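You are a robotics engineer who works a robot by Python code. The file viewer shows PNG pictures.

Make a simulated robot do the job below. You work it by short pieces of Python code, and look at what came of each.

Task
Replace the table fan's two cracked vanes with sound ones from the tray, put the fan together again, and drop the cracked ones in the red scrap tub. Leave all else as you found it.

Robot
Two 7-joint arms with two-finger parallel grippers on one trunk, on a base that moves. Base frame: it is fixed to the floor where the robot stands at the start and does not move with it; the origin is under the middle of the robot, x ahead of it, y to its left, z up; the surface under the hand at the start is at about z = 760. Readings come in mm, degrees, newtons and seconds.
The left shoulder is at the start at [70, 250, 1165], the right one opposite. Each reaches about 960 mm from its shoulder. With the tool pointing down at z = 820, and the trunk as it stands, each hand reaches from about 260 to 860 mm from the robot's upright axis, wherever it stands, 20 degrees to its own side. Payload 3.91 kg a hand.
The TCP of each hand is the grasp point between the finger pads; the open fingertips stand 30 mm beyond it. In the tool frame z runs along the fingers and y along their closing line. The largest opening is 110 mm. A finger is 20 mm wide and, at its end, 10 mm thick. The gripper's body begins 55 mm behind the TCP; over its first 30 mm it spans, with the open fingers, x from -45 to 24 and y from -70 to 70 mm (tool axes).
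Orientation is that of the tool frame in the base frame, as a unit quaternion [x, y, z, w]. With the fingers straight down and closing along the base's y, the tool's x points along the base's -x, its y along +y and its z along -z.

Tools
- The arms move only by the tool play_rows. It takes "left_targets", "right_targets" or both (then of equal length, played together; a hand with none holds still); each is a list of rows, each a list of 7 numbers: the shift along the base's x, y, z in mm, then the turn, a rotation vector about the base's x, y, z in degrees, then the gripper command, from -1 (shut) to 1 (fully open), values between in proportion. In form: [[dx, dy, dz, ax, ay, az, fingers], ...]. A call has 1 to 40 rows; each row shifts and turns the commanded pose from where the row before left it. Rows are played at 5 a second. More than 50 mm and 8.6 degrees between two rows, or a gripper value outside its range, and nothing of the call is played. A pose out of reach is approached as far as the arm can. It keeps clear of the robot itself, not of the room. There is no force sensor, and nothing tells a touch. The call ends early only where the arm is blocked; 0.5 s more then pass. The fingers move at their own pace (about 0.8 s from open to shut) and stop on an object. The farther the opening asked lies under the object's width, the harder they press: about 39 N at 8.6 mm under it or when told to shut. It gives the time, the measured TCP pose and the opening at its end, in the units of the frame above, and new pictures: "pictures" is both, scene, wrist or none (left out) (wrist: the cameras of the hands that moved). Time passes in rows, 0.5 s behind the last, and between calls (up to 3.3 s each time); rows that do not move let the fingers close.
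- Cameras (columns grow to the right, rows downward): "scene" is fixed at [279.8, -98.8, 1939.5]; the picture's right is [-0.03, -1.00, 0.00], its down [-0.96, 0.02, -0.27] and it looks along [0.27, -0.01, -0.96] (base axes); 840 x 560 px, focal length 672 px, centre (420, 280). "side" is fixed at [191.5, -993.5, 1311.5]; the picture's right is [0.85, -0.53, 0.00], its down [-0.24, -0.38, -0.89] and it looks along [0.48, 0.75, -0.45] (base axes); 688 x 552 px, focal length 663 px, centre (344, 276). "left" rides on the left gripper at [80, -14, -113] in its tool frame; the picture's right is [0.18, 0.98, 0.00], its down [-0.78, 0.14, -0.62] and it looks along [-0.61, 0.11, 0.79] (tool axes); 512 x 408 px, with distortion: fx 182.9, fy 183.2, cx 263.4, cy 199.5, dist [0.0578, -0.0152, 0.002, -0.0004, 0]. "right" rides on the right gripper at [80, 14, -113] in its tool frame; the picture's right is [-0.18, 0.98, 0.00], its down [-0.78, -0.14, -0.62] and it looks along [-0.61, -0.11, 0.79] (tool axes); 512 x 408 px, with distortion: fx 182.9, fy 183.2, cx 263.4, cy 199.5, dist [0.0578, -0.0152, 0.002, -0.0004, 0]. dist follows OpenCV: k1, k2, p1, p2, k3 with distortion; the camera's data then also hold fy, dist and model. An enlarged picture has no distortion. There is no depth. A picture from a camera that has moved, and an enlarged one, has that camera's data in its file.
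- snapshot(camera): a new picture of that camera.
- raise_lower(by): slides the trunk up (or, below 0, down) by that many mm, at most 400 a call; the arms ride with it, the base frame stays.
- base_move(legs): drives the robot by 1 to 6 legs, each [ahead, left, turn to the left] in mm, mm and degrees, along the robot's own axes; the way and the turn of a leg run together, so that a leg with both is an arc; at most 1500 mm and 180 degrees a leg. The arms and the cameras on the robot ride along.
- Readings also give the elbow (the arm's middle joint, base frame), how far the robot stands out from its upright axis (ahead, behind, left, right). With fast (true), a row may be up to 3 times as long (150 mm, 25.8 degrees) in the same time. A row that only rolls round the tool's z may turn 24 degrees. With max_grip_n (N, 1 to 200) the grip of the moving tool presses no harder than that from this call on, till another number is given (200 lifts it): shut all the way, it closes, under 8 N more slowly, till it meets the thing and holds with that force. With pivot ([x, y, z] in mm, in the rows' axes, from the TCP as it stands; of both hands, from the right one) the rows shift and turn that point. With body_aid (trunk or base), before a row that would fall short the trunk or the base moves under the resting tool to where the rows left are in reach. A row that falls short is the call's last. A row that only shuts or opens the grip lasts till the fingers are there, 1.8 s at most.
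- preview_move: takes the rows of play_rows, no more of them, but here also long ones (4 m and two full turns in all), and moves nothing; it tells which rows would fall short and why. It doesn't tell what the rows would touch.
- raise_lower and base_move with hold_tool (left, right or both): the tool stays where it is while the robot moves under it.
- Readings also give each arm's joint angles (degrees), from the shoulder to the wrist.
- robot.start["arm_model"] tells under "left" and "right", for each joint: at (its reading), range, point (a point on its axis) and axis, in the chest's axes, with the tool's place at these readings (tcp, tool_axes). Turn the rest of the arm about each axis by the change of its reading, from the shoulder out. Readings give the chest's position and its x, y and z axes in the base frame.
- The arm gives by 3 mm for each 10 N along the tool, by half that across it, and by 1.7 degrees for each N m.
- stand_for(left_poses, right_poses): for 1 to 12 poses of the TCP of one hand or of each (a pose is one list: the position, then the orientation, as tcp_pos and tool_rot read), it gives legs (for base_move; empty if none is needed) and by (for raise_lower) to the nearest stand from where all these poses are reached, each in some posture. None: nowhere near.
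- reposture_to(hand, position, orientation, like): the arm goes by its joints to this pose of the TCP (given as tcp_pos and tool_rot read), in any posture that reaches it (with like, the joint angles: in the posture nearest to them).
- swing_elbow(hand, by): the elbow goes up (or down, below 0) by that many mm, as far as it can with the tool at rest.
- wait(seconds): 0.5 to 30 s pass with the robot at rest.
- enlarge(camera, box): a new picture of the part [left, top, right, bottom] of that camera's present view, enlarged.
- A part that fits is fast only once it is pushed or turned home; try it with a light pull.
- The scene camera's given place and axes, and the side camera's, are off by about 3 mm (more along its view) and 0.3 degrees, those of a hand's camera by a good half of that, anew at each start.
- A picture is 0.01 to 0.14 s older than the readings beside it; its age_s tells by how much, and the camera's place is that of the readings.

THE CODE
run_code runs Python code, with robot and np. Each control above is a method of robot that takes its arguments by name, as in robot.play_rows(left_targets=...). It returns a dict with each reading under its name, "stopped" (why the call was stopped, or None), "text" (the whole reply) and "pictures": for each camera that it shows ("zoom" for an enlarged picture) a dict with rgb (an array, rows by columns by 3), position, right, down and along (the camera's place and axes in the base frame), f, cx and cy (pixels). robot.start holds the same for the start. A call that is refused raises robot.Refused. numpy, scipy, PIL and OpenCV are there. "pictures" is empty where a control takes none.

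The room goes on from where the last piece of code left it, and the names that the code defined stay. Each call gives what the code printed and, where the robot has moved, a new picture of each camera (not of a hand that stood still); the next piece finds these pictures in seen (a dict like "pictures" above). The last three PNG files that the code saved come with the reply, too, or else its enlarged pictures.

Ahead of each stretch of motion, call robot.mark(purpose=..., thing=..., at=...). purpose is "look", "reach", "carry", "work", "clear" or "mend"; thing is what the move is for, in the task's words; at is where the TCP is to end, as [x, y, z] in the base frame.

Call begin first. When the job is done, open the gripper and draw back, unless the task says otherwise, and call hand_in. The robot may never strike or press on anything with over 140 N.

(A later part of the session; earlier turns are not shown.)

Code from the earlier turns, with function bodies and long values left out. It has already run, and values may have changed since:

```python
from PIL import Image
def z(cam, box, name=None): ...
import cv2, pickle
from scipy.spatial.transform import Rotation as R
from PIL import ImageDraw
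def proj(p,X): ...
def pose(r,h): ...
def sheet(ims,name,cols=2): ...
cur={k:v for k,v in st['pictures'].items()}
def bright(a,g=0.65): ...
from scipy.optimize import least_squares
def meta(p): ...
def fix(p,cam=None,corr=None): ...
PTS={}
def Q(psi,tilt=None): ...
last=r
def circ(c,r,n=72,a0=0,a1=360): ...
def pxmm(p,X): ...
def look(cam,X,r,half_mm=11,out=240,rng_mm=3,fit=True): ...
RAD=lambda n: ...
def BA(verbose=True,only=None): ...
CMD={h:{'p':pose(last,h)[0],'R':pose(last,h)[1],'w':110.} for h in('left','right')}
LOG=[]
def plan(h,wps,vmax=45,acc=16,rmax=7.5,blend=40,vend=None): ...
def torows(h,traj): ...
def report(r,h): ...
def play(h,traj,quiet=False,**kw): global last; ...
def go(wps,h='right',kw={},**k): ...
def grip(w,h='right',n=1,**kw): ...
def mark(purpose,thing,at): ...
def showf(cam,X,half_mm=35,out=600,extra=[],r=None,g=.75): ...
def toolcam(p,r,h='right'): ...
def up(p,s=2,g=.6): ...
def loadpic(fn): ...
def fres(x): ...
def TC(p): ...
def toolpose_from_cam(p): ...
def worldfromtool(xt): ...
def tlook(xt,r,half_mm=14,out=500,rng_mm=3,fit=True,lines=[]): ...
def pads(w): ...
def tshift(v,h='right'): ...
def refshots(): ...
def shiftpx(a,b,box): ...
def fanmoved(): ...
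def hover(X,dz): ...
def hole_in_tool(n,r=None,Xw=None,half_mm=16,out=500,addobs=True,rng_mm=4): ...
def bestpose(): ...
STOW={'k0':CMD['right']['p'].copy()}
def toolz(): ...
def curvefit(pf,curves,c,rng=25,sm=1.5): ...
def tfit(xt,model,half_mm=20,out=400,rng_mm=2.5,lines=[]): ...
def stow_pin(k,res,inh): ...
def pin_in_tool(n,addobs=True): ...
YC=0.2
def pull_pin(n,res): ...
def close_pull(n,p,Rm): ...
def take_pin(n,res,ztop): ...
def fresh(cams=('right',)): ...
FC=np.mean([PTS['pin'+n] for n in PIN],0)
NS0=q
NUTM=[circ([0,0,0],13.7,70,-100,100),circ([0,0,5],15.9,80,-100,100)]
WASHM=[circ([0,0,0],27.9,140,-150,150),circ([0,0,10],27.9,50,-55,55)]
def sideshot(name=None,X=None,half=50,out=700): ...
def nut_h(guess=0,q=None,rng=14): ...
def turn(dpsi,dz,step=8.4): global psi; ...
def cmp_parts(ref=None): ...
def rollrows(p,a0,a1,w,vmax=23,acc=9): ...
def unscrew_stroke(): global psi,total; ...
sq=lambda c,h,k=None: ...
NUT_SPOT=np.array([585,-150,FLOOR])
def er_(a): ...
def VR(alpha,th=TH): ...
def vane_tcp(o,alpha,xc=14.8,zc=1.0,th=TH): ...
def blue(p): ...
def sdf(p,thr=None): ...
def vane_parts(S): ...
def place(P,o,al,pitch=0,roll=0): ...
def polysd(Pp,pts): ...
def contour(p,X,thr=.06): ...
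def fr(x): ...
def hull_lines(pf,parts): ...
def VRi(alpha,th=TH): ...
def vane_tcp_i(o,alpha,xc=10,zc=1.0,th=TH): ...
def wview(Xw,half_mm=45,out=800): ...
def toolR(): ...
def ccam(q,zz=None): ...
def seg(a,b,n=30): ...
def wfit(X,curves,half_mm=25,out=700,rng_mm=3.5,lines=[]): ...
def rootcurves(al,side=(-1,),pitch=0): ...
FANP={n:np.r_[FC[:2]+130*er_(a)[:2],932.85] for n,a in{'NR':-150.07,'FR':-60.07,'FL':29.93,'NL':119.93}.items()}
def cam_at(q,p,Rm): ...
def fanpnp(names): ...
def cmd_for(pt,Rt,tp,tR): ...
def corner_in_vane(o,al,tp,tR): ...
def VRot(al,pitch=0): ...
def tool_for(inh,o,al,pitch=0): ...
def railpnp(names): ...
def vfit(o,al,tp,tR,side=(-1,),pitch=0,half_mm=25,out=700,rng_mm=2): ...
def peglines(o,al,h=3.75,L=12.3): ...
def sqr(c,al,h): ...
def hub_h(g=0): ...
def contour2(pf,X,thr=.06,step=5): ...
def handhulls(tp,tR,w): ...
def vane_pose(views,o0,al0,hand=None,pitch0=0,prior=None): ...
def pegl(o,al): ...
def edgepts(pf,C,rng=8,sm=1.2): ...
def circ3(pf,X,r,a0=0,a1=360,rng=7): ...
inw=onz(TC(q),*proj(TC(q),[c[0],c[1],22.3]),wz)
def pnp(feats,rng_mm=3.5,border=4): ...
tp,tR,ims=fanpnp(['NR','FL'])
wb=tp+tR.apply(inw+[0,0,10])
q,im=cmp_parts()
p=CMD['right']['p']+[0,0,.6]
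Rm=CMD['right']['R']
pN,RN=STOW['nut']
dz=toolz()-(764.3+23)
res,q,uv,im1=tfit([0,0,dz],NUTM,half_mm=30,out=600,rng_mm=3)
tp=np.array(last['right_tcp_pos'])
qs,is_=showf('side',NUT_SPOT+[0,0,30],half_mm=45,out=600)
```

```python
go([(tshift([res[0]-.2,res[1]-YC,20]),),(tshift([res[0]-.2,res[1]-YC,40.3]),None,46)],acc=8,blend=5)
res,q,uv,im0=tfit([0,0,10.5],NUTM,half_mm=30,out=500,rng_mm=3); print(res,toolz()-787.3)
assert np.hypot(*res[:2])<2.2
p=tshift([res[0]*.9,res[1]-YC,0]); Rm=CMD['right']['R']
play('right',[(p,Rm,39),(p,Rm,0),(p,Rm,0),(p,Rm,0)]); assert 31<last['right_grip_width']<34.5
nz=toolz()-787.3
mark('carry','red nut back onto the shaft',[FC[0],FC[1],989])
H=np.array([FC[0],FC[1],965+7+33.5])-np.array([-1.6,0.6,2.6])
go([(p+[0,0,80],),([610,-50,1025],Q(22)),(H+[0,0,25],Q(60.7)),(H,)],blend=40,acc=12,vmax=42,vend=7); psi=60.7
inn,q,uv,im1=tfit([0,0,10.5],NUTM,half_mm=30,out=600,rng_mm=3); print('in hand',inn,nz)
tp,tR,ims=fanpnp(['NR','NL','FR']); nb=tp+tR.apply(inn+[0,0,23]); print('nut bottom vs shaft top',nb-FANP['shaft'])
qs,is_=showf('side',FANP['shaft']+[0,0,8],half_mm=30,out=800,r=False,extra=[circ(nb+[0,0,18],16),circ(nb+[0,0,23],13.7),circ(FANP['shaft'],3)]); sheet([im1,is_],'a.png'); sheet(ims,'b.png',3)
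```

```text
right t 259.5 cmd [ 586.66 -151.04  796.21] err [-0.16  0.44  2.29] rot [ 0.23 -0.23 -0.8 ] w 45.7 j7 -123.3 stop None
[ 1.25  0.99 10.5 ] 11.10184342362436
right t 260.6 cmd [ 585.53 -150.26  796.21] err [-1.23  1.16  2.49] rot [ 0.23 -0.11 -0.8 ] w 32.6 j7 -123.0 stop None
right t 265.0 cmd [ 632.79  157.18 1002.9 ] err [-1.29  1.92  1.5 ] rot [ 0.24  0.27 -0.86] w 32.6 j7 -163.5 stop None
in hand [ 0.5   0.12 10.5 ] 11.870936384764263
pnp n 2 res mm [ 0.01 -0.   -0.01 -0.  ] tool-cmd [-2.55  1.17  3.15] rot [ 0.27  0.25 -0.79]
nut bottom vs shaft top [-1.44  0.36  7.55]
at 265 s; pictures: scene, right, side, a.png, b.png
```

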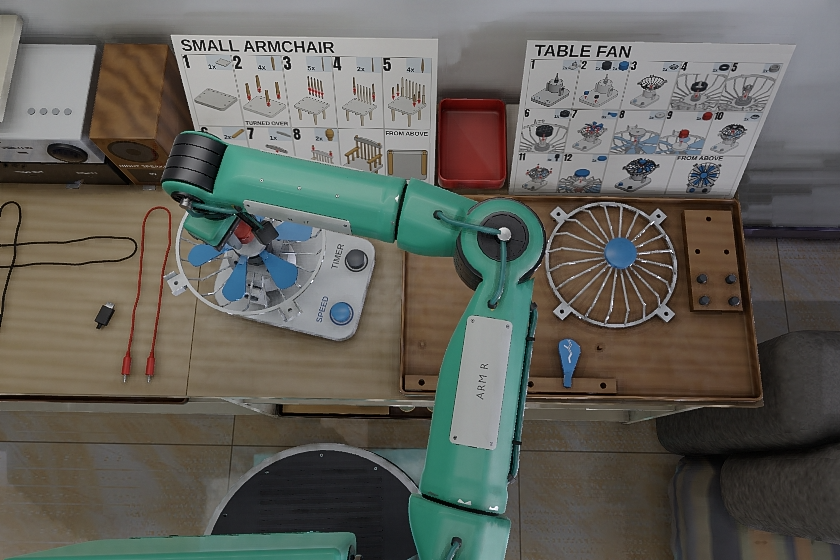

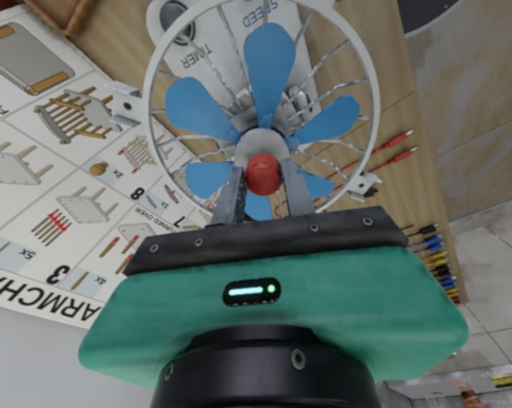

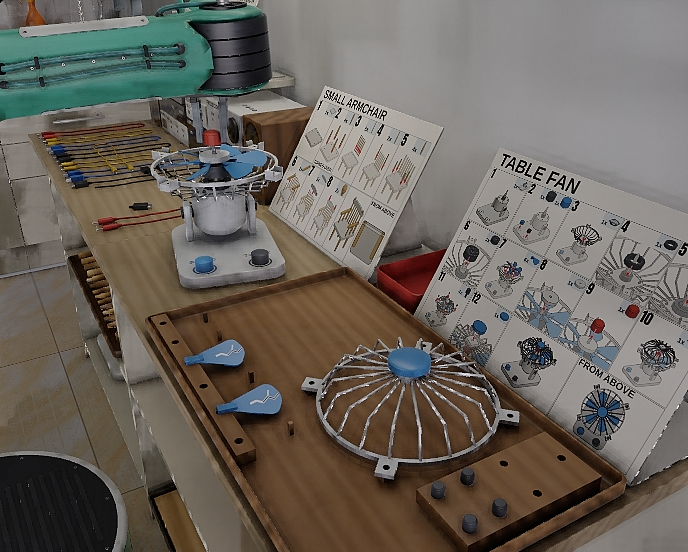

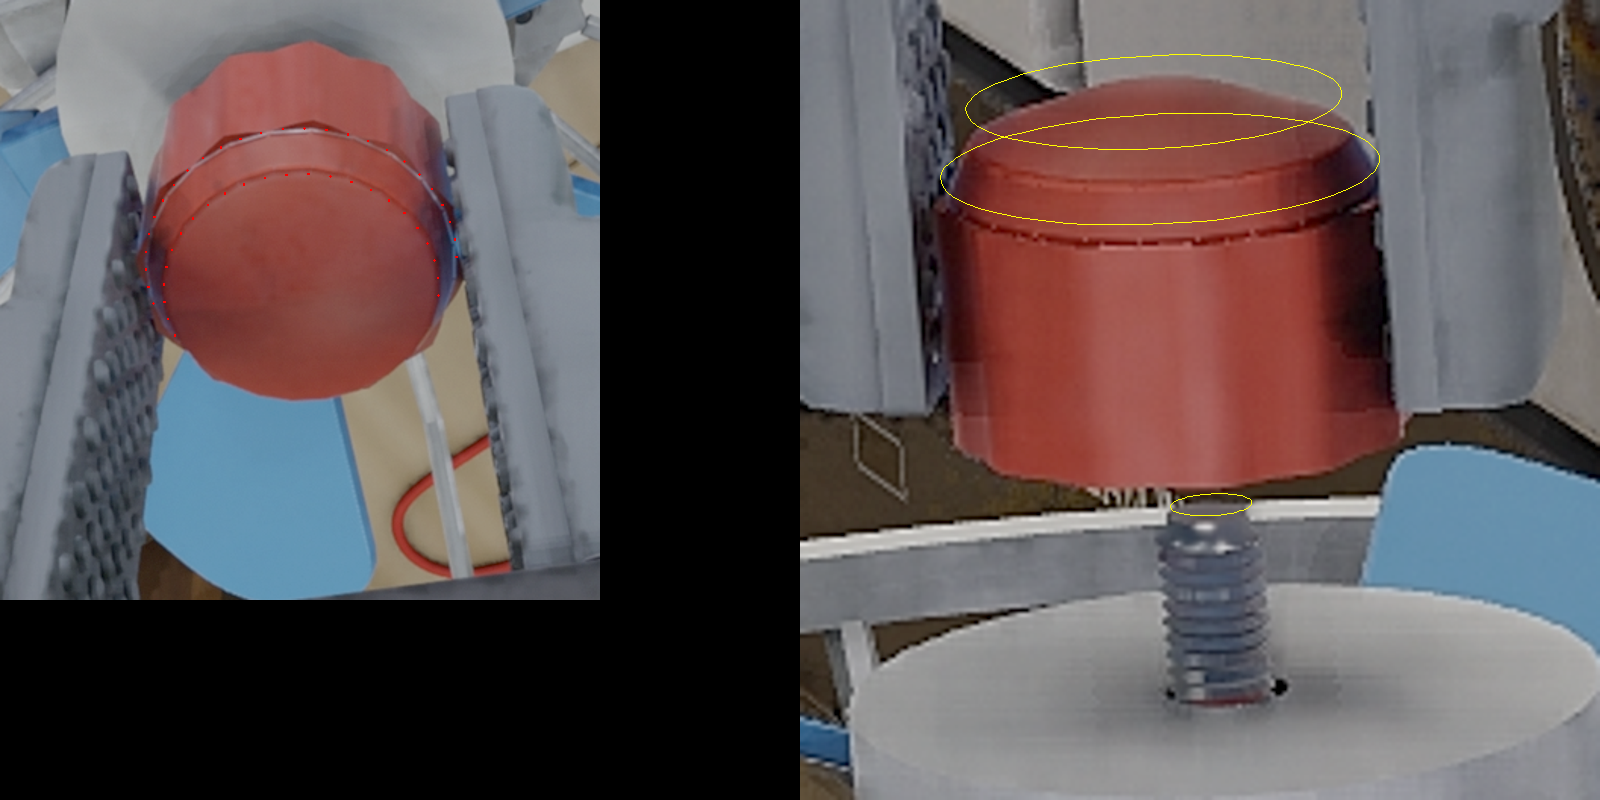

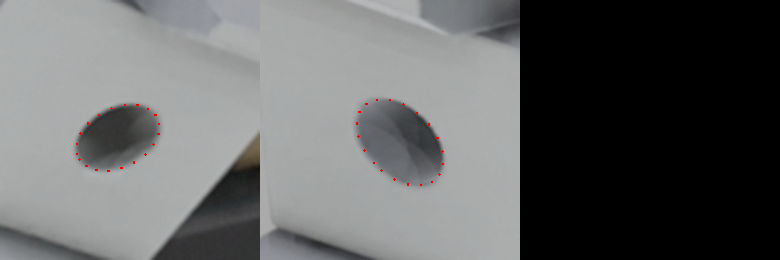

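```python
p=CMD['right']['p']+[1.35,-1.1,0]
go([(p-[0,0,3],),(p-[0,0,10],)],acc=2.5,vmax=4,blend=1.5)
h,i0=nut_h(11,rng=30); print('nut above seat',h,toolz())
assert h<12.2
go([(CMD['right']['p']-[0,0,h-5+1.2],)],acc=2,vmax=3)
h,i1=nut_h(5,rng=25); print('nut above seat',h,toolz()); fanmoved()
inn,q,uv,im1=tfit([0,0,11.5],NUTM,half_mm=30,out=600,rng_mm=3); print('in hand',inn)
sheet([i0,i1,im1],'a.png',3)
```

```text
right t 266.1 cmd [634.14 156.08 992.9 ] err [-2.04  1.62  1.5 ] rot [ 0.24  0.27 -0.86] w 32.6 j7 -163.8 stop None
nut above seat 11.315927889373976 995.36528390914
right t 267.2 cmd [634.14 156.08 985.38] err [-2.24  1.02  4.12] rot [ 0.3   0.17 -0.7 ] w 32.6 j7 -163.7 stop None
nut above seat 4.988247261452925 989.2997179143977
fan base shift mm: [(array([-0.08,  0.02]), 0.98), (array([-0.1 ,  0.02]), 0.99), (array([-0.21,  0.01]), 0.97)]
in hand [-0.04  0.04 11.5 ]
at 267 s; pictures: scene, right, side, a.png
```

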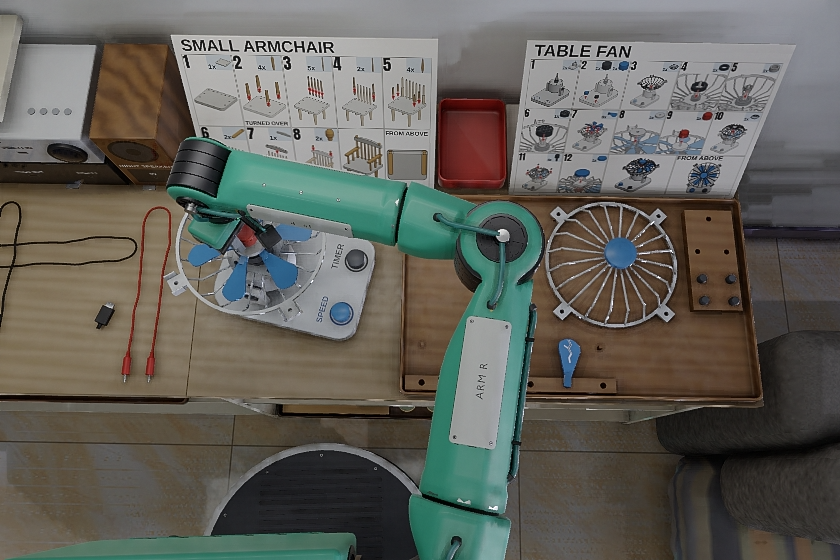

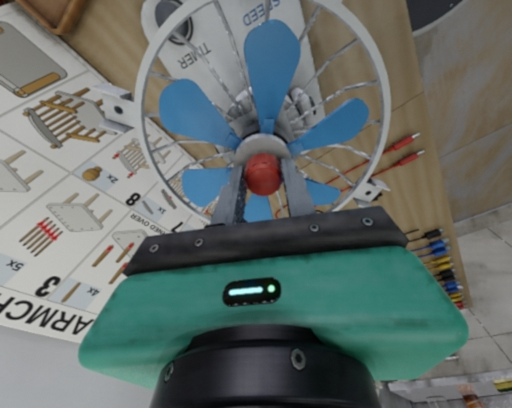

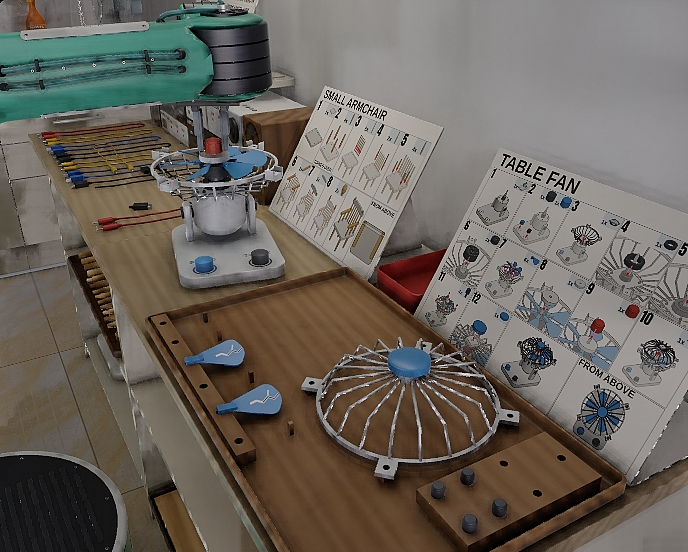

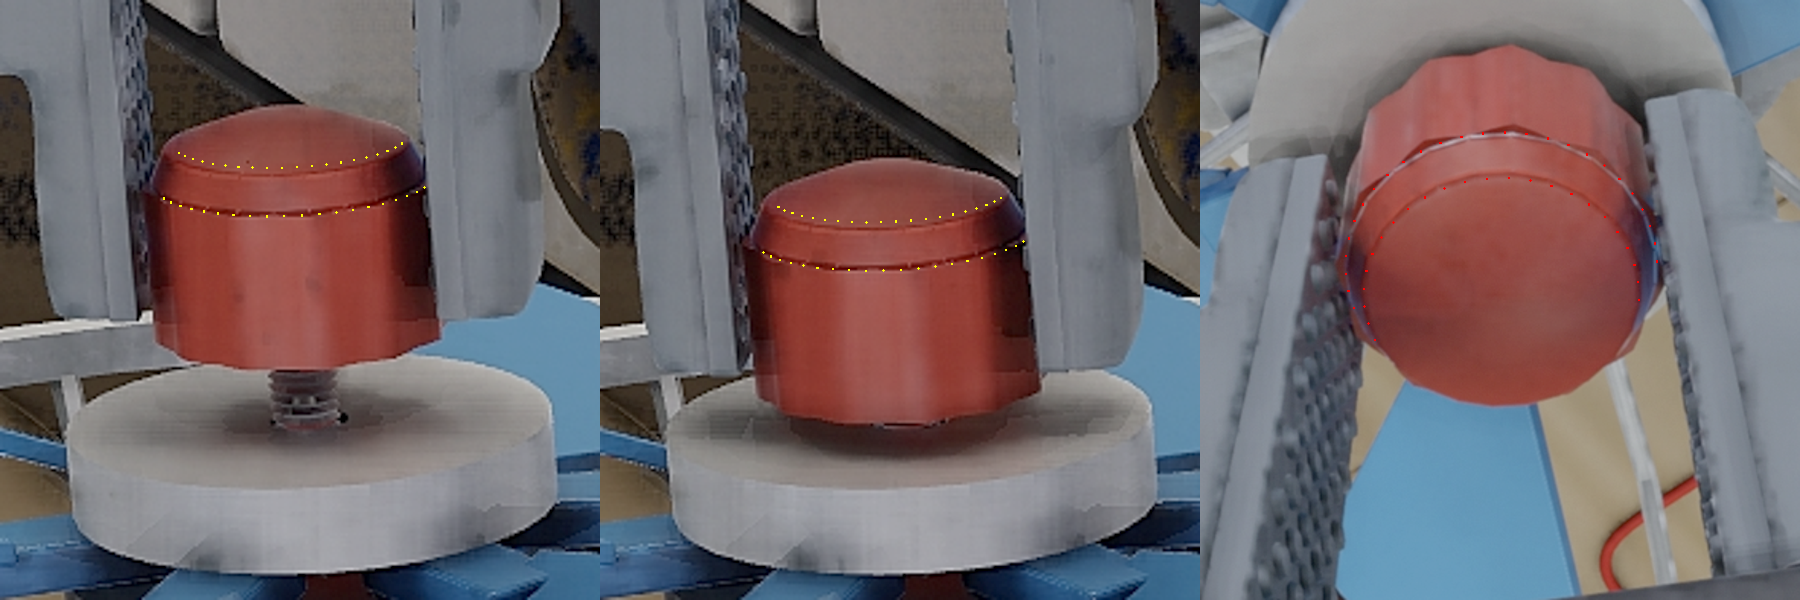

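```python
mark('work','screw the red nut down',[FC[0],FC[1],984])
p=CMD['right']['p'].copy(); p[:2]=[633.5,156.5]; SP=p.copy()
p2=p-[0,0,1.0]
play('right',[(p-[0,0,.5],Q(psi-4),0),(p2,Q(psi-12),0)]+rollrows(p2,psi-12,-269.3,0,vmax=20,acc=12)); psi=-269.3; screwed=330
h,i1=nut_h(3.9,rng=25); print('nut above seat',h,toolz()); fanmoved()
inn,q,uv,im1=tfit([0,0,11.5],NUTM,half_mm=30,out=600,rng_mm=3); print('in hand',inn); sheet([i1,im1],'a.png')
```

```text
right t 271.4 cmd [633.5  156.5  984.38] err [-0.8   0.2   3.62] rot [ 0.16  0.16 -0.38] w 32.6 j7 165.3 stop None
nut above seat 4.499873743925961 988.9879169415731
fan base shift mm: [(array([-0.07,  0.02]), 0.98), (array([-0.09,  0.02]), 0.99), (array([-0.2 ,  0.01]), 0.97)]
in hand [-0.04  0.   11.5 ]
at 271 s; pictures: scene, right, side, a.png
```

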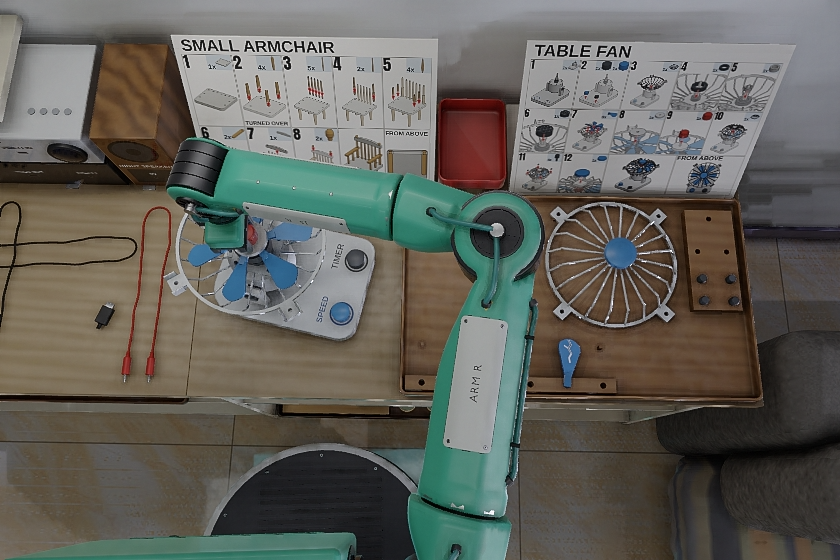

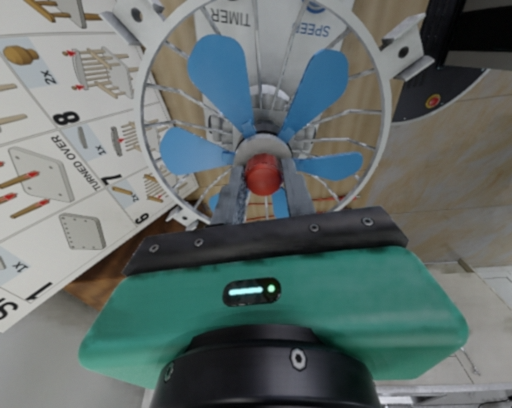

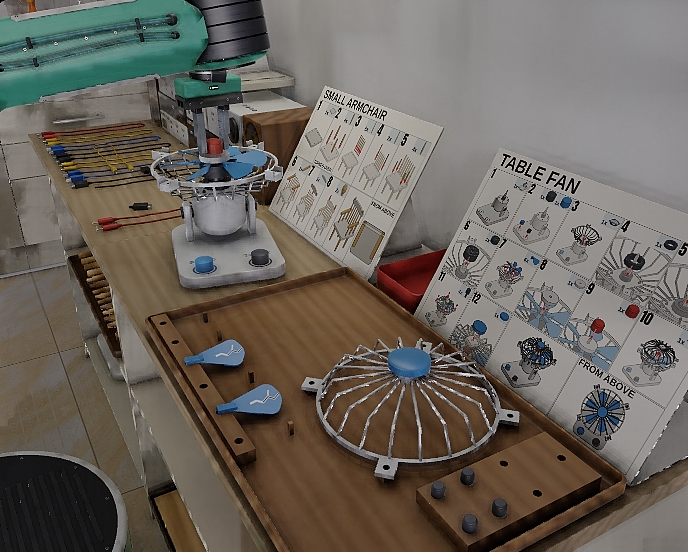

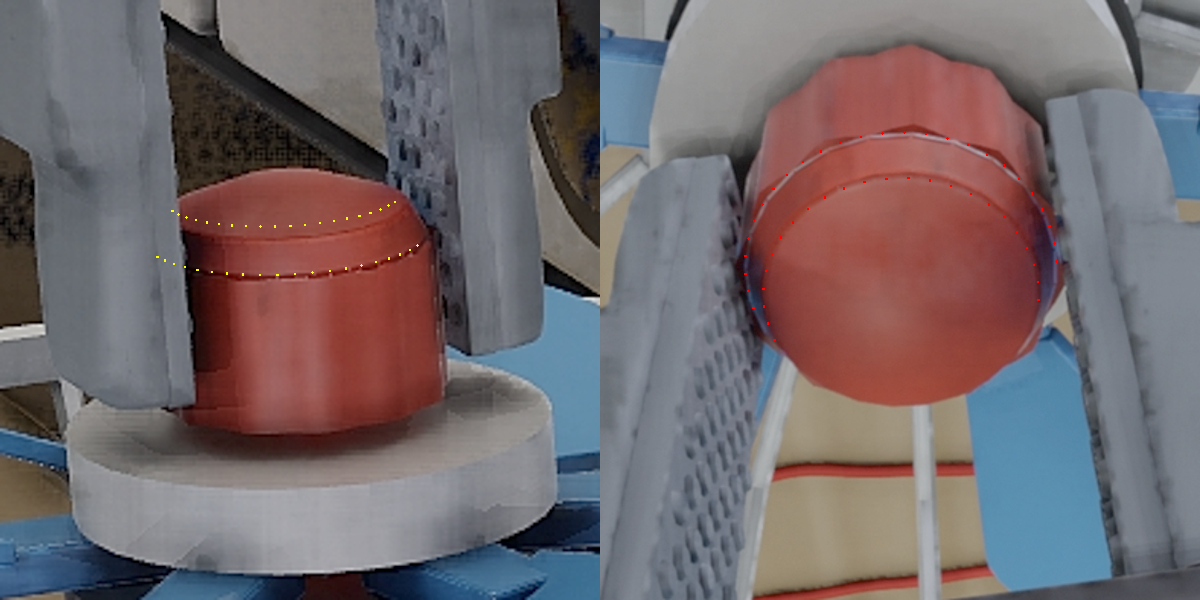

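```python
def nut_top(q=None):
    if q is None: q,_=showf('side',PTS['nut']-[0,0,8],half_mm=35,out=600,r=False)
    pf=fix(q); a=cv2.GaussianBlur(q['rgb'].astype(np.float32),(0,0),1.2); red=(a[...,0]-a[...,1])/(a.sum(2)+20)
    X=PTS['nut']; u,v=proj(pf,X); k=pxmm(pf,X); kz=(proj(pf,X+[0,0,1])-proj(pf,X))[1]
    col=red[:,int(u-1*k):int(u+2*k)].mean(1); v0=int(v-14*k); i=v0+np.argmax(col[v0:]>0.10); vv_=i-(col[i]-.10)/(col[i]-col[i-1])+.5
    return (vv_-v)/kz,q
T0=nut_top(NS0)[0]; print('ref',T0,'now',nut_top()[0]-T0)
def screw_stroke(a0,a1,h):
    global psi,screwed
    p=np.r_[SP[:2],SP[2]+1.2-(5-h)]
    play('right',[(p,Q(psi),0),(p,Q(psi),44),(p,Q(psi),44)]+rollrows(p,psi,a0,44)+[(p,Q(a0),0)]*3,quiet=True); psi=a0
    assert 31<last['right_grip_width']<34.5
    dz=(a0-a1)/360*1.25+.2
    play('right',[(p-[0,0,dz/2],Q(a0-4),0),(p-[0,0,dz],Q(a0-12),0)]+rollrows(p-[0,0,dz],a0-12,a1,0,vmax=20,acc=12)); psi=a1; screwed+=a0-a1
    t,q=nut_top(); print('screwed',screwed,'height',t-T0,'expected',5-screwed/360*1.25); fanmoved(); return t-T0,q
ims=[]
for k_ in range(3):
    h,q=screw_stroke(60.7,-269.3,5-screwed/360*1.25); ims.append(Image.fromarray(q['rgb']))
    if abs(h-(5-screwed/360*1.25))>.5: break
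qq,im=cmp_parts(); sheet(ims,'a.png',3)
```

```text
ref 4.420096689619137 now 3.828797236164463
right t 281.0 cmd [633.5  156.5  984.09] err [-1.2   0.9   3.41] rot [-0.    0.32 -0.86] w 32.6 j7 166.0 stop None
screwed 660.0 height 2.691375120502709 expected 2.7083333333333335
fan base shift mm: [(array([-0.07,  0.02]), 0.98), (array([-0.09,  0.02]), 0.99), (array([-0.2,  0. ]), 0.97)]
right t 290.7 cmd [633.5  156.5  982.95] err [-0.7   1.7   2.65] rot [-0.16  0.32 -0.38] w 32.7 j7 165.6 stop None
screwed 990.0 height 1.476103459134305 expected 1.5625
fan base shift mm: [(array([-0.07,  0.02]), 0.98), (array([-0.09,  0.02]), 0.99), (array([-0.19,  0.  ]), 0.97)]
right t 300.3 cmd [633.5 156.5 981.8] err [-0.2  1.1  2.1] rot [-0.08  0.24 -0.46] w 32.6 j7 165.7 stop None
screwed 1320.0 height 0.31254690767273363 expected 0.41666666666666696
fan base shift mm: [(array([-0.07,  0.02]), 0.98), (array([-0.09,  0.02]), 0.99), (array([-0.19,  0.01]), 0.97)]
washer [0.28 0.22] 0.97 | vane near [-0.11 -0.05] 0.94 | vane cracked [ 1.09 -1.53] 0.31 | vane left [-0.66 -0.02] 0.82 | hub [-0.23  0.02] 0.95 | ring [-0.04  0.01] 0.99 |
at 300 s; pictures: scene, right, side, a.png
```

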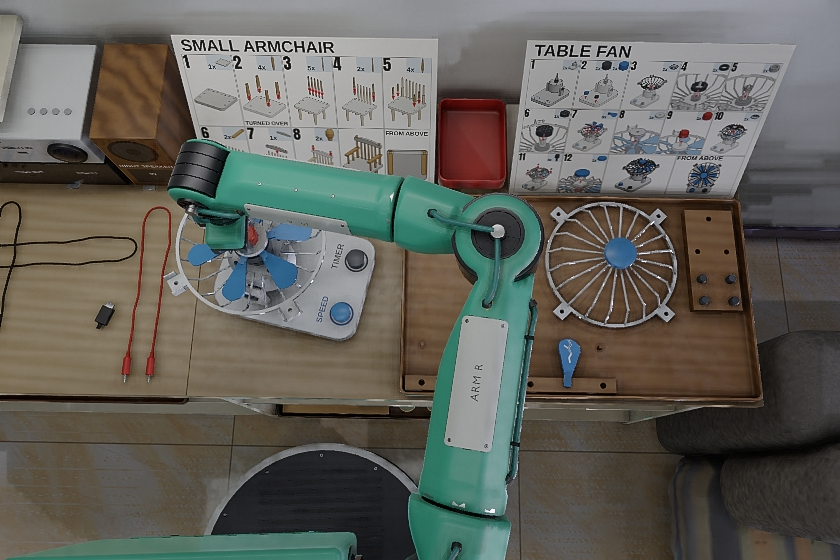

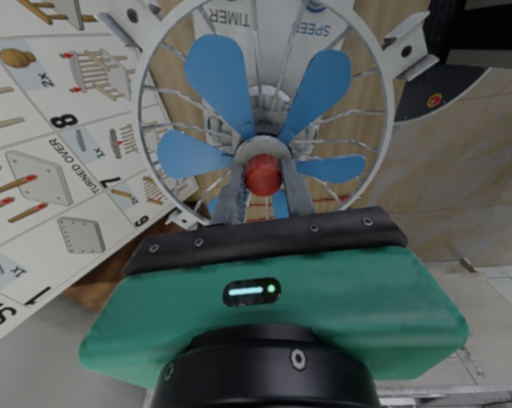

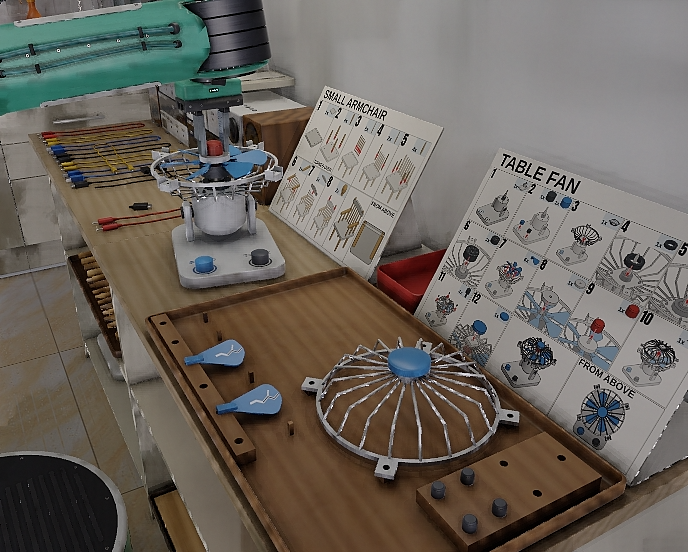

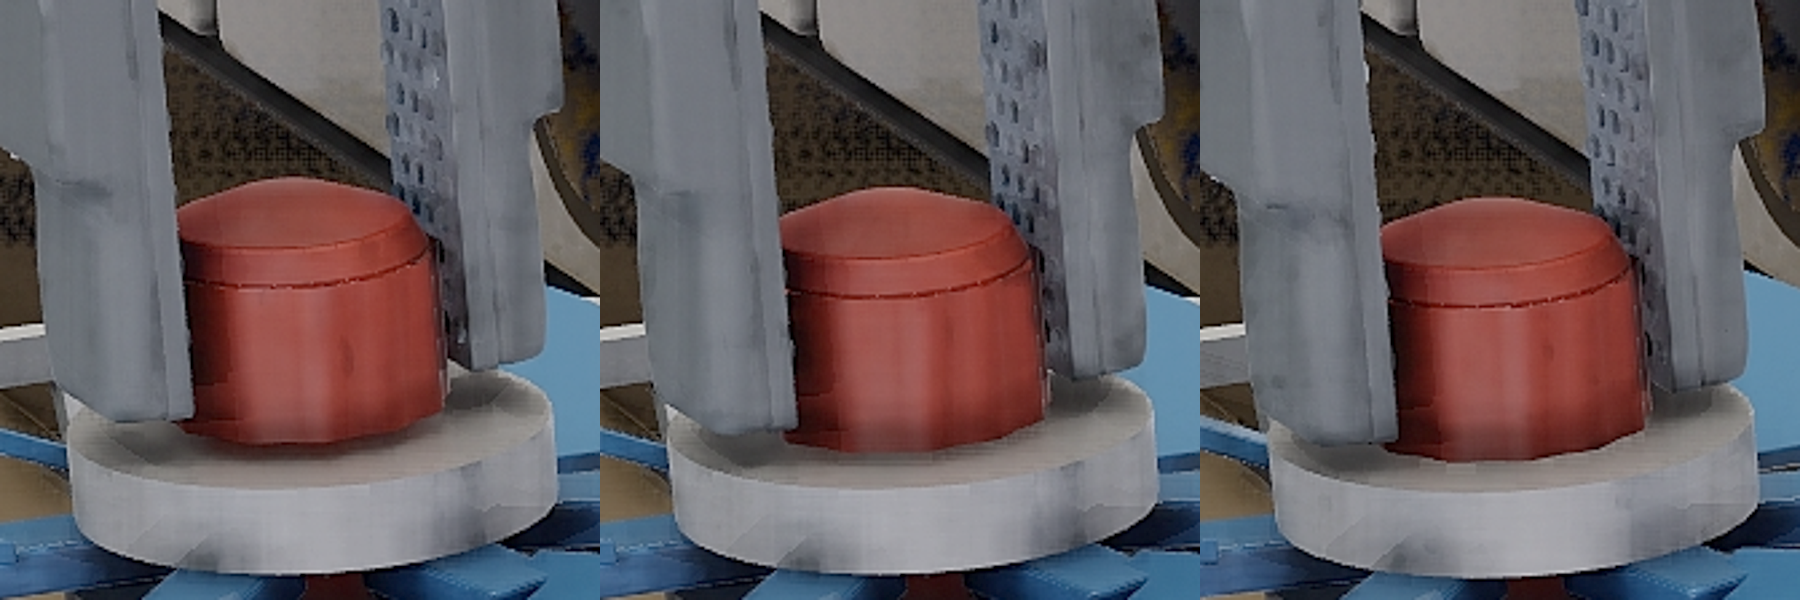

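```python
mark('work','clamp nut: screw it tight',[633.5,156.5,981.5])
h,q=screw_stroke(-89.3,-159.3,0.3)
print(h,last['right_tcp_pos'],last['right_tool_rot'])
from PIL import Image
Image.fromarray(q['rgb']).save('n1.png')
```

```text
right t 305.9 cmd [633.5  156.5  981.44] err [-0.7   1.    2.26] rot [-0.13  0.09 -0.42] w 32.6 j7 56.0 stop None
screwed 1390.0 height 0.12837399903324886 expected 0.17361111111111072
fan base shift mm: [(array([-0.07,  0.02]), 0.98), (array([-0.09,  0.02]), 0.99), (array([-0.19, -0.  ]), 0.97)]
0.12837399903324886 [632.8, 157.5, 983.7] [0.984, 0.176, -0.001, 0.001]
at 306 s; pictures: scene, right, side, n1.png
```

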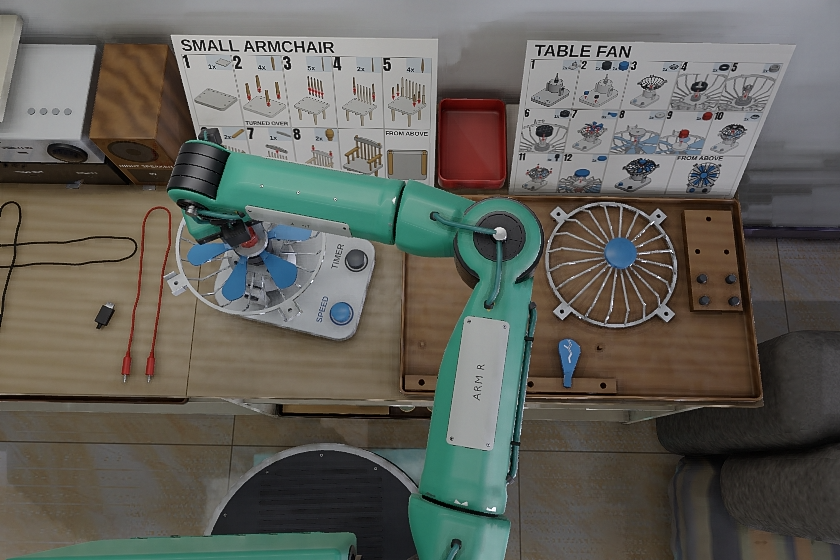

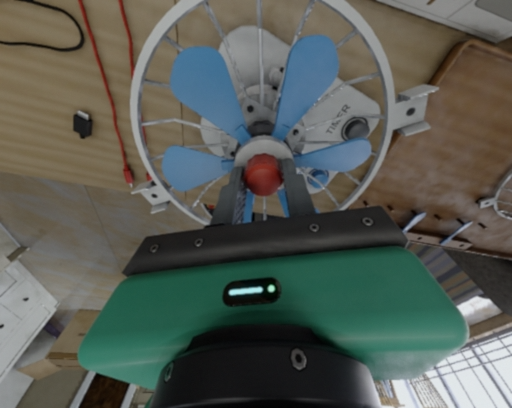

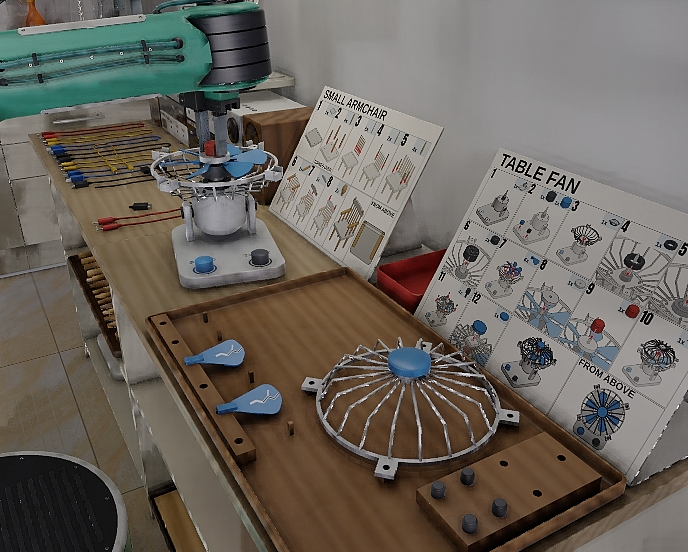

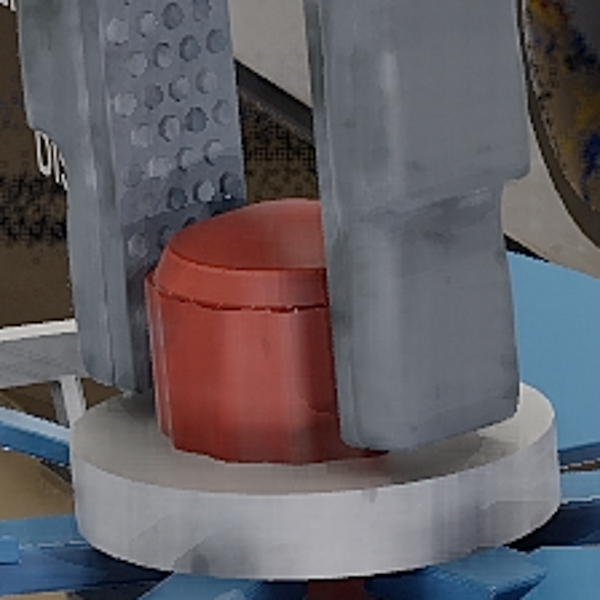

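```python
def yawerr():
    p,Rm=pose(last,'right'); tp,tR=toolpose_from_cam(cur['right'])
    return np.degrees((Rm*CMD['right']['R'].inv()).as_rotvec())[2]
qv0=z('scene',[150,200,390,360],'tmp')
ims=[]
for i in range(6):
    st=16 if i==0 else 8
    turn(-st,-st/360*1.25); screwed+=st
    e=yawerr(); print('screwed',screwed,'yaw',round(e,2),'w',last['right_grip_width']); fanmoved()
    if e>0.2: break
q=z('right',[200,110,330,230],'w1')
```

```text
Traceback (most recent call last):
  File "code105", line 4, in <module>
    qv0=z('scene',[150,200,390,360],'tmp')
  File "code1", line 6, in z
    if name: Image.fromarray(p['rgb']).save(name)
             ~~~~~~~~~~~~~~~~~~~~~~~~~~~~~~^^^^^^
ValueError: unknown file extension:
at 306 s; pictures: 622_zoom.png
```

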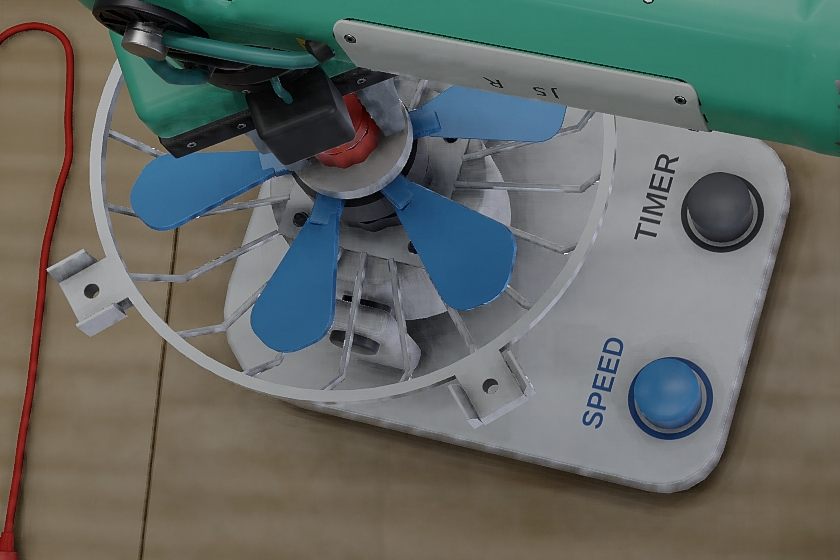

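```python
qv0=z('scene',[150,200,390,360])
for i in range(6):
    st=16 if i==0 else 8
    turn(-st,-st/360*1.25); screwed+=st
    e=yawerr(); print('screwed',screwed,'yaw',round(e,2),'w',last['right_grip_width']); fanmoved()
    if e>0.2: break
q=z('right',[200,110,330,230],'w1.png'); q=z('scene',[150,200,390,360],'s1.png')
print(nut_top()[0]-T0)
```

```text
right t 306.8 cmd [633.5  156.5  981.39] err [-0.7   1.1   2.21] rot [-0.24  0.22 -0.46] w 32.6 j7 71.9 stop None
screwed 1406.0 yaw -0.46 w 32.6
fan base shift mm: [(array([-0.07,  0.02]), 0.98), (array([-0.09,  0.02]), 0.99), (array([-0.19, -0.01]), 0.97)]
right t 307.5 cmd [633.5  156.5  981.36] err [-0.7   1.2   2.24] rot [-0.11  0.23 -0.02] w 32.6 j7 79.7 stop None
screwed 1414.0 yaw -0.02 w 32.6
fan base shift mm: [(array([-0.07,  0.02]), 0.98), (array([-0.09,  0.02]), 0.99), (array([-0.19, -0.01]), 0.97)]
right t 308.3 cmd [633.5  156.5  981.33] err [-0.7   1.3   2.27] rot [-0.09  0.24 -0.41] w 32.6 j7 87.9 stop None
screwed 1422.0 yaw -0.41 w 32.6
fan base shift mm: [(array([-0.07,  0.02]), 0.98), (array([-0.09,  0.02]), 0.99), (array([-0.19, -0.01]), 0.97)]
right t 309.2 cmd [633.5 156.5 981.3] err [-0.6  1.3  2.2] rot [ 0.04  0.23 -0.28] w 32.6 j7 95.8 stop None
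screwed 1430.0 yaw -0.28 w 32.6
fan base shift mm: [(array([-0.07,  0.02]), 0.98), (array([-0.09,  0.02]), 0.99), (array([-0.17, -0.  ]), 0.97)]
right t 309.9 cmd [633.5  156.5  981.27] err [-0.6   1.4   2.23] rot [ 0.05  0.22 -0.24] w 32.6 j7 103.6 stop None
screwed 1438.0 yaw -0.24 w 32.6
fan base shift mm: [(array([-0.07,  0.02]), 0.98), (array([-0.09,  0.02]), 0.99), (array([-0.17, -0.  ]), 0.97)]
right t 310.6 cmd [633.5  156.5  981.25] err [-0.6   1.4   2.25] rot [0.07 0.22 0.13] w 32.6 j7 111.3 stop None
screwed 1446.0 yaw 0.13 w 32.6
fan base shift mm: [(array([-0.07,  0.02]), 0.98), (array([-0.09,  0.02]), 0.99), (array([-0.18, -0.  ]), 0.97)]
90.84422021342574
at 311 s; pictures: scene, right, side, w1.png, s1.png
```

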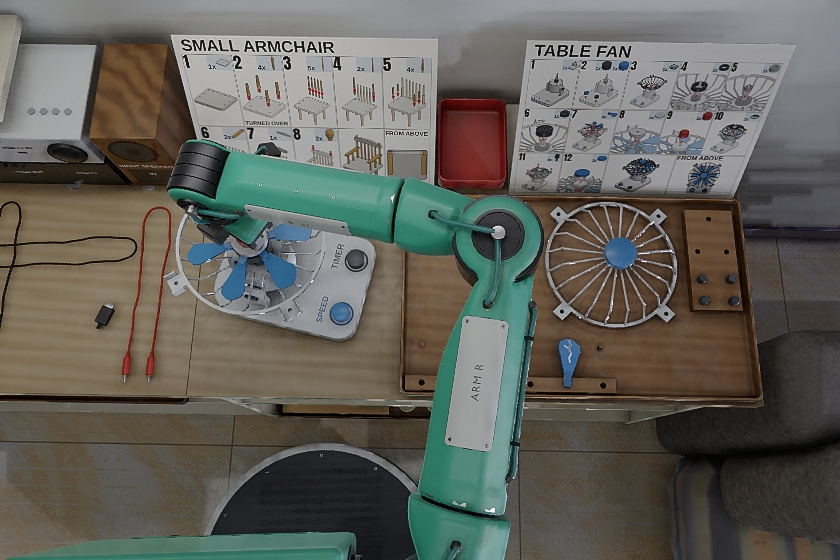

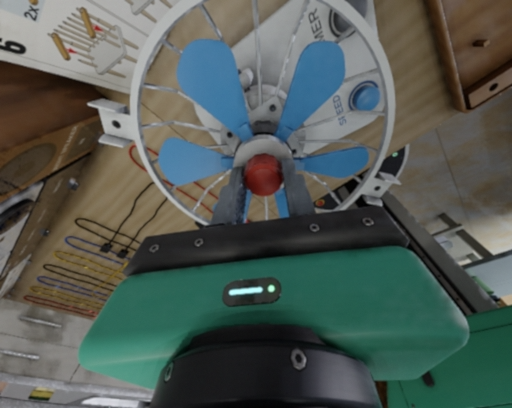

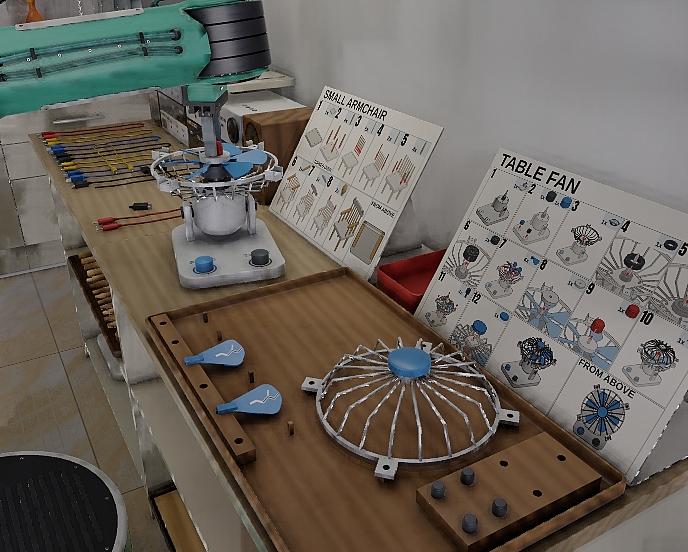

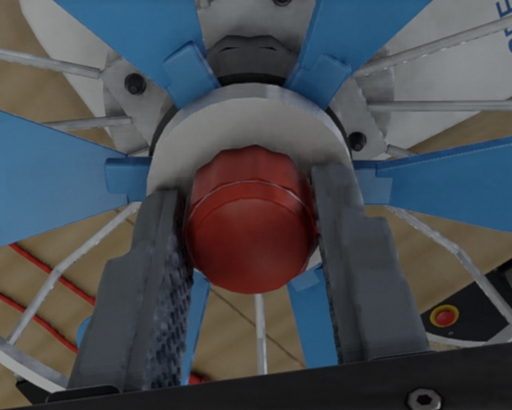

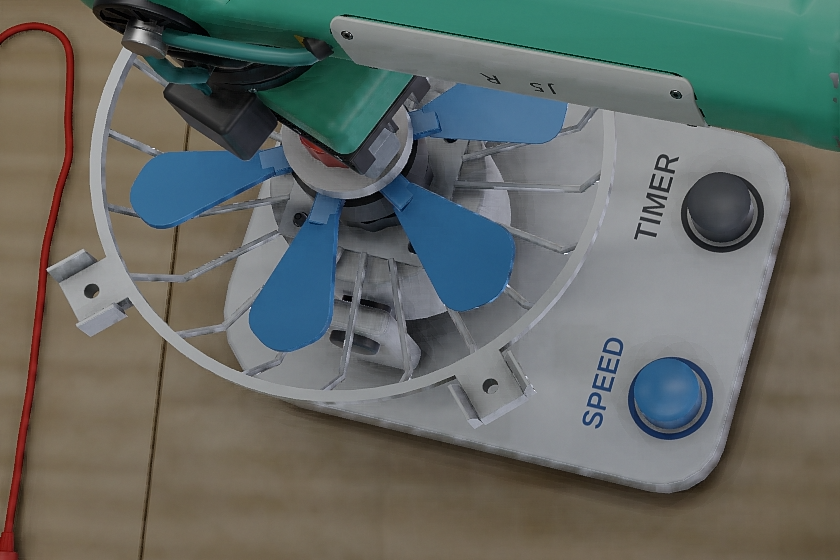

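```python
def vaneturn(a,b):
    out=[]
    for bx in[(120,150,200,235),(240,290,330,360),(440,240,520,320)]:
        s_,c=shiftpx(a,b,bx); out.append((s_.round(2),c))
    print(out)
vaneturn(qv0,q); qv1=q; qw1=z('right',[200,110,330,230])
turn(-8,-.03); screwed+=8; print('yaw',yawerr()); fanmoved()
q=z('scene',[150,200,390,360],'s1.png'); vaneturn(qv0,q)
qw=z('right',[200,110,330,230],'w1.png')
Image.fromarray(np.hstack([qw1['rgb'],qw['rgb']])).save('w1.png')
```

```text
[(array([-0.67, -0.89]), 0.53), (array([-1.38, -0.2 ]), 0.95), (array([0.01, 0.14]), 0.87)]
right t 311.2 cmd [633.5  156.5  981.22] err [-0.5   1.5   2.28] rot [-0.02  0.26  0.23] w 32.6 j7 119.0 stop None
yaw 0.22926986988083348
fan base shift mm: [(array([-0.07,  0.02]), 0.98), (array([-0.09,  0.02]), 0.99), (array([-0.18, -0.  ]), 0.97)]
[(array([ 0.04, -0.48]), 0.51), (array([-1.43, -0.2 ]), 0.95), (array([0.02, 0.12]), 0.87)]
at 311 s; pictures: scene, right, side, s1.png, w1.png
```

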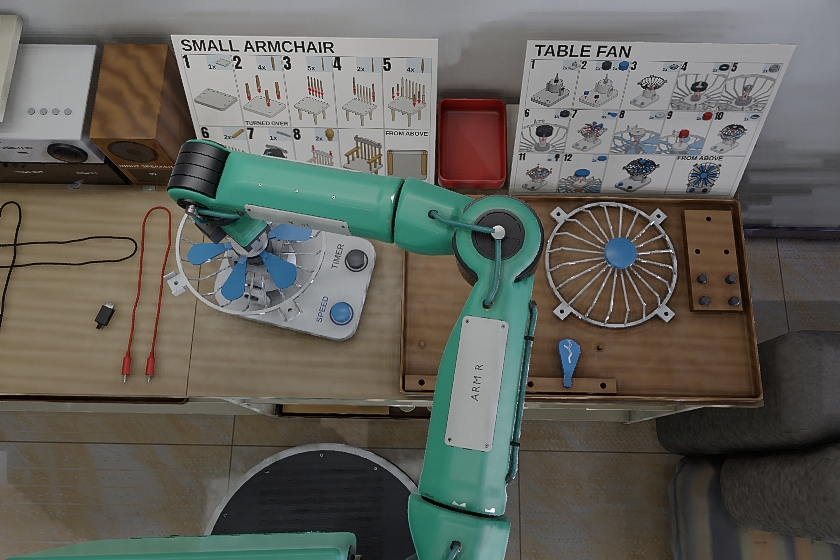

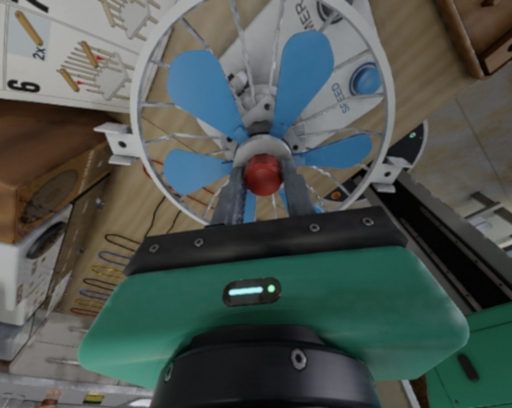

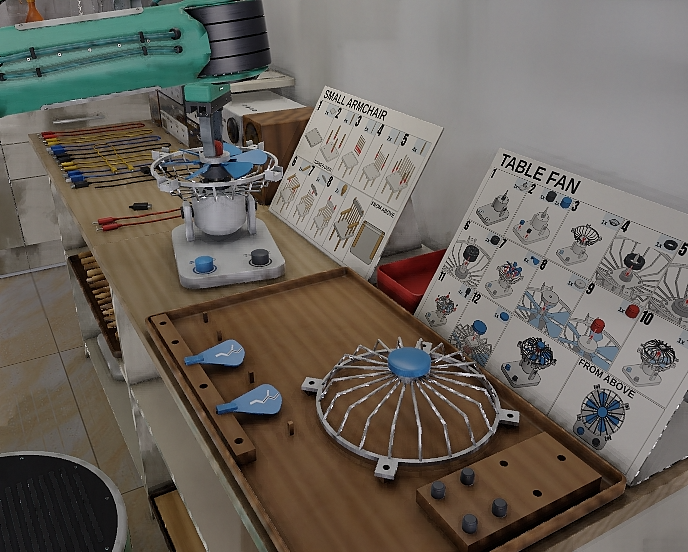

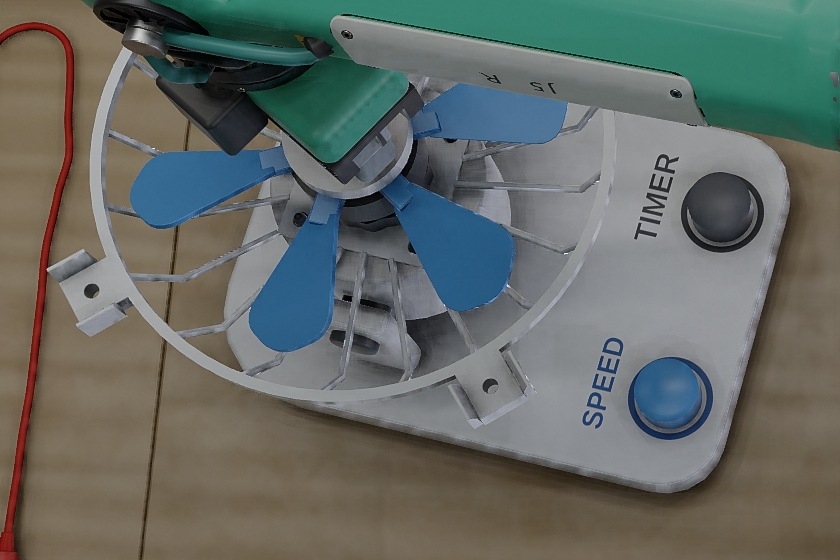

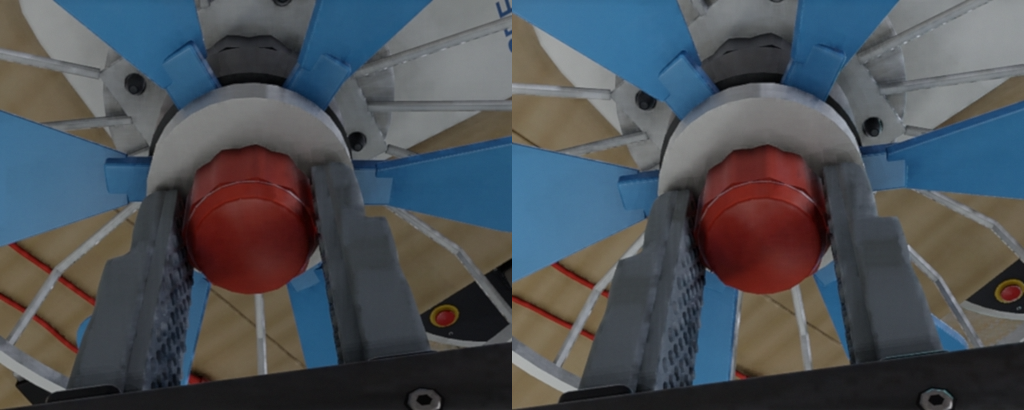

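```python
qw1=qw
turn(-8,-.02); screwed+=8; print('yaw',yawerr()); fanmoved()
q=z('scene',[150,200,390,360],'s1.png'); vaneturn(qv0,q)
qw=z('right',[200,110,330,230])
Image.fromarray(np.hstack([qw1['rgb'],qw['rgb']])).save('w1.png')
for l in LOG[-60:]:
    if abs(l[1][0]-633)<4 and abs(l[1][1]-157)<4 and l[1][2]<992: print(l[1],l[2],l[3])
```

```text
right t 312.0 cmd [633.5 156.5 981.2] err [-0.5  1.5  2.3] rot [0.05 0.1  0.37] w 32.6 j7 126.9 stop None
yaw 0.3733097518584778
fan base shift mm: [(array([-0.07,  0.02]), 0.98), (array([-0.09,  0.02]), 0.99), (array([-0.17, -0.  ]), 0.97)]
[(array([-1.03, -0.94]), 0.52), (array([-1.59, -0.47]), 0.94), (array([0.  , 0.11]), 0.85)]
[632.5  157.21 971.31] [-0.2   0.09  1.49] [-0.08  0.24 -0.61]
[633.39 155.73 989.6 ] [-1.89  1.87  3.3 ] [ 0.13  0.1  -1.01]
[633.29 155.83 968.3 ] [-1.69  1.67  3.4 ] [ 0.03  0.23 -1.01]
[634.14 156.08 985.38] [-2.24  1.02  4.12] [ 0.3   0.17 -0.7 ]
[633.5  156.5  984.38] [-0.8   0.2   3.62] [ 0.16  0.16 -0.38]
[633.5  156.5  984.09] [-1.2   0.9   3.41] [-0.    0.32 -0.86]
[633.5  156.5  982.95] [-0.7   1.7   2.65] [-0.16  0.32 -0.38]
[633.5 156.5 981.8] [-0.2  1.1  2.1] [-0.08  0.24 -0.46]
[633.5  156.5  981.44] [-0.7   1.    2.26] [-0.13  0.09 -0.42]
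[633.5  156.5  981.39] [-0.7   1.1   2.21] [-0.24  0.22 -0.46]
[633.5  156.5  981.36] [-0.7   1.2   2.24] [-0.11  0.23 -0.02]
[633.5  156.5  981.33] [-0.7   1.3   2.27] [-0.09  0.24 -0.41]
[633.5 156.5 981.3] [-0.6  1.3  2.2] [ 0.04  0.23 -0.28]
[633.5  156.5  981.27] [-0.6   1.4   2.23] [ 0.05  0.22 -0.24]
[633.5  156.5  981.25] [-0.6   1.4   2.25] [0.07 0.22 0.13]
[633.5  156.5  981.22] [-0.5   1.5   2.28] [-0.02  0.26  0.23]
[633.5 156.5 981.2] [-0.5  1.5  2.3] [0.05 0.1  0.37]
at 312 s; pictures: scene, right, side, s1.png, w1.png
```

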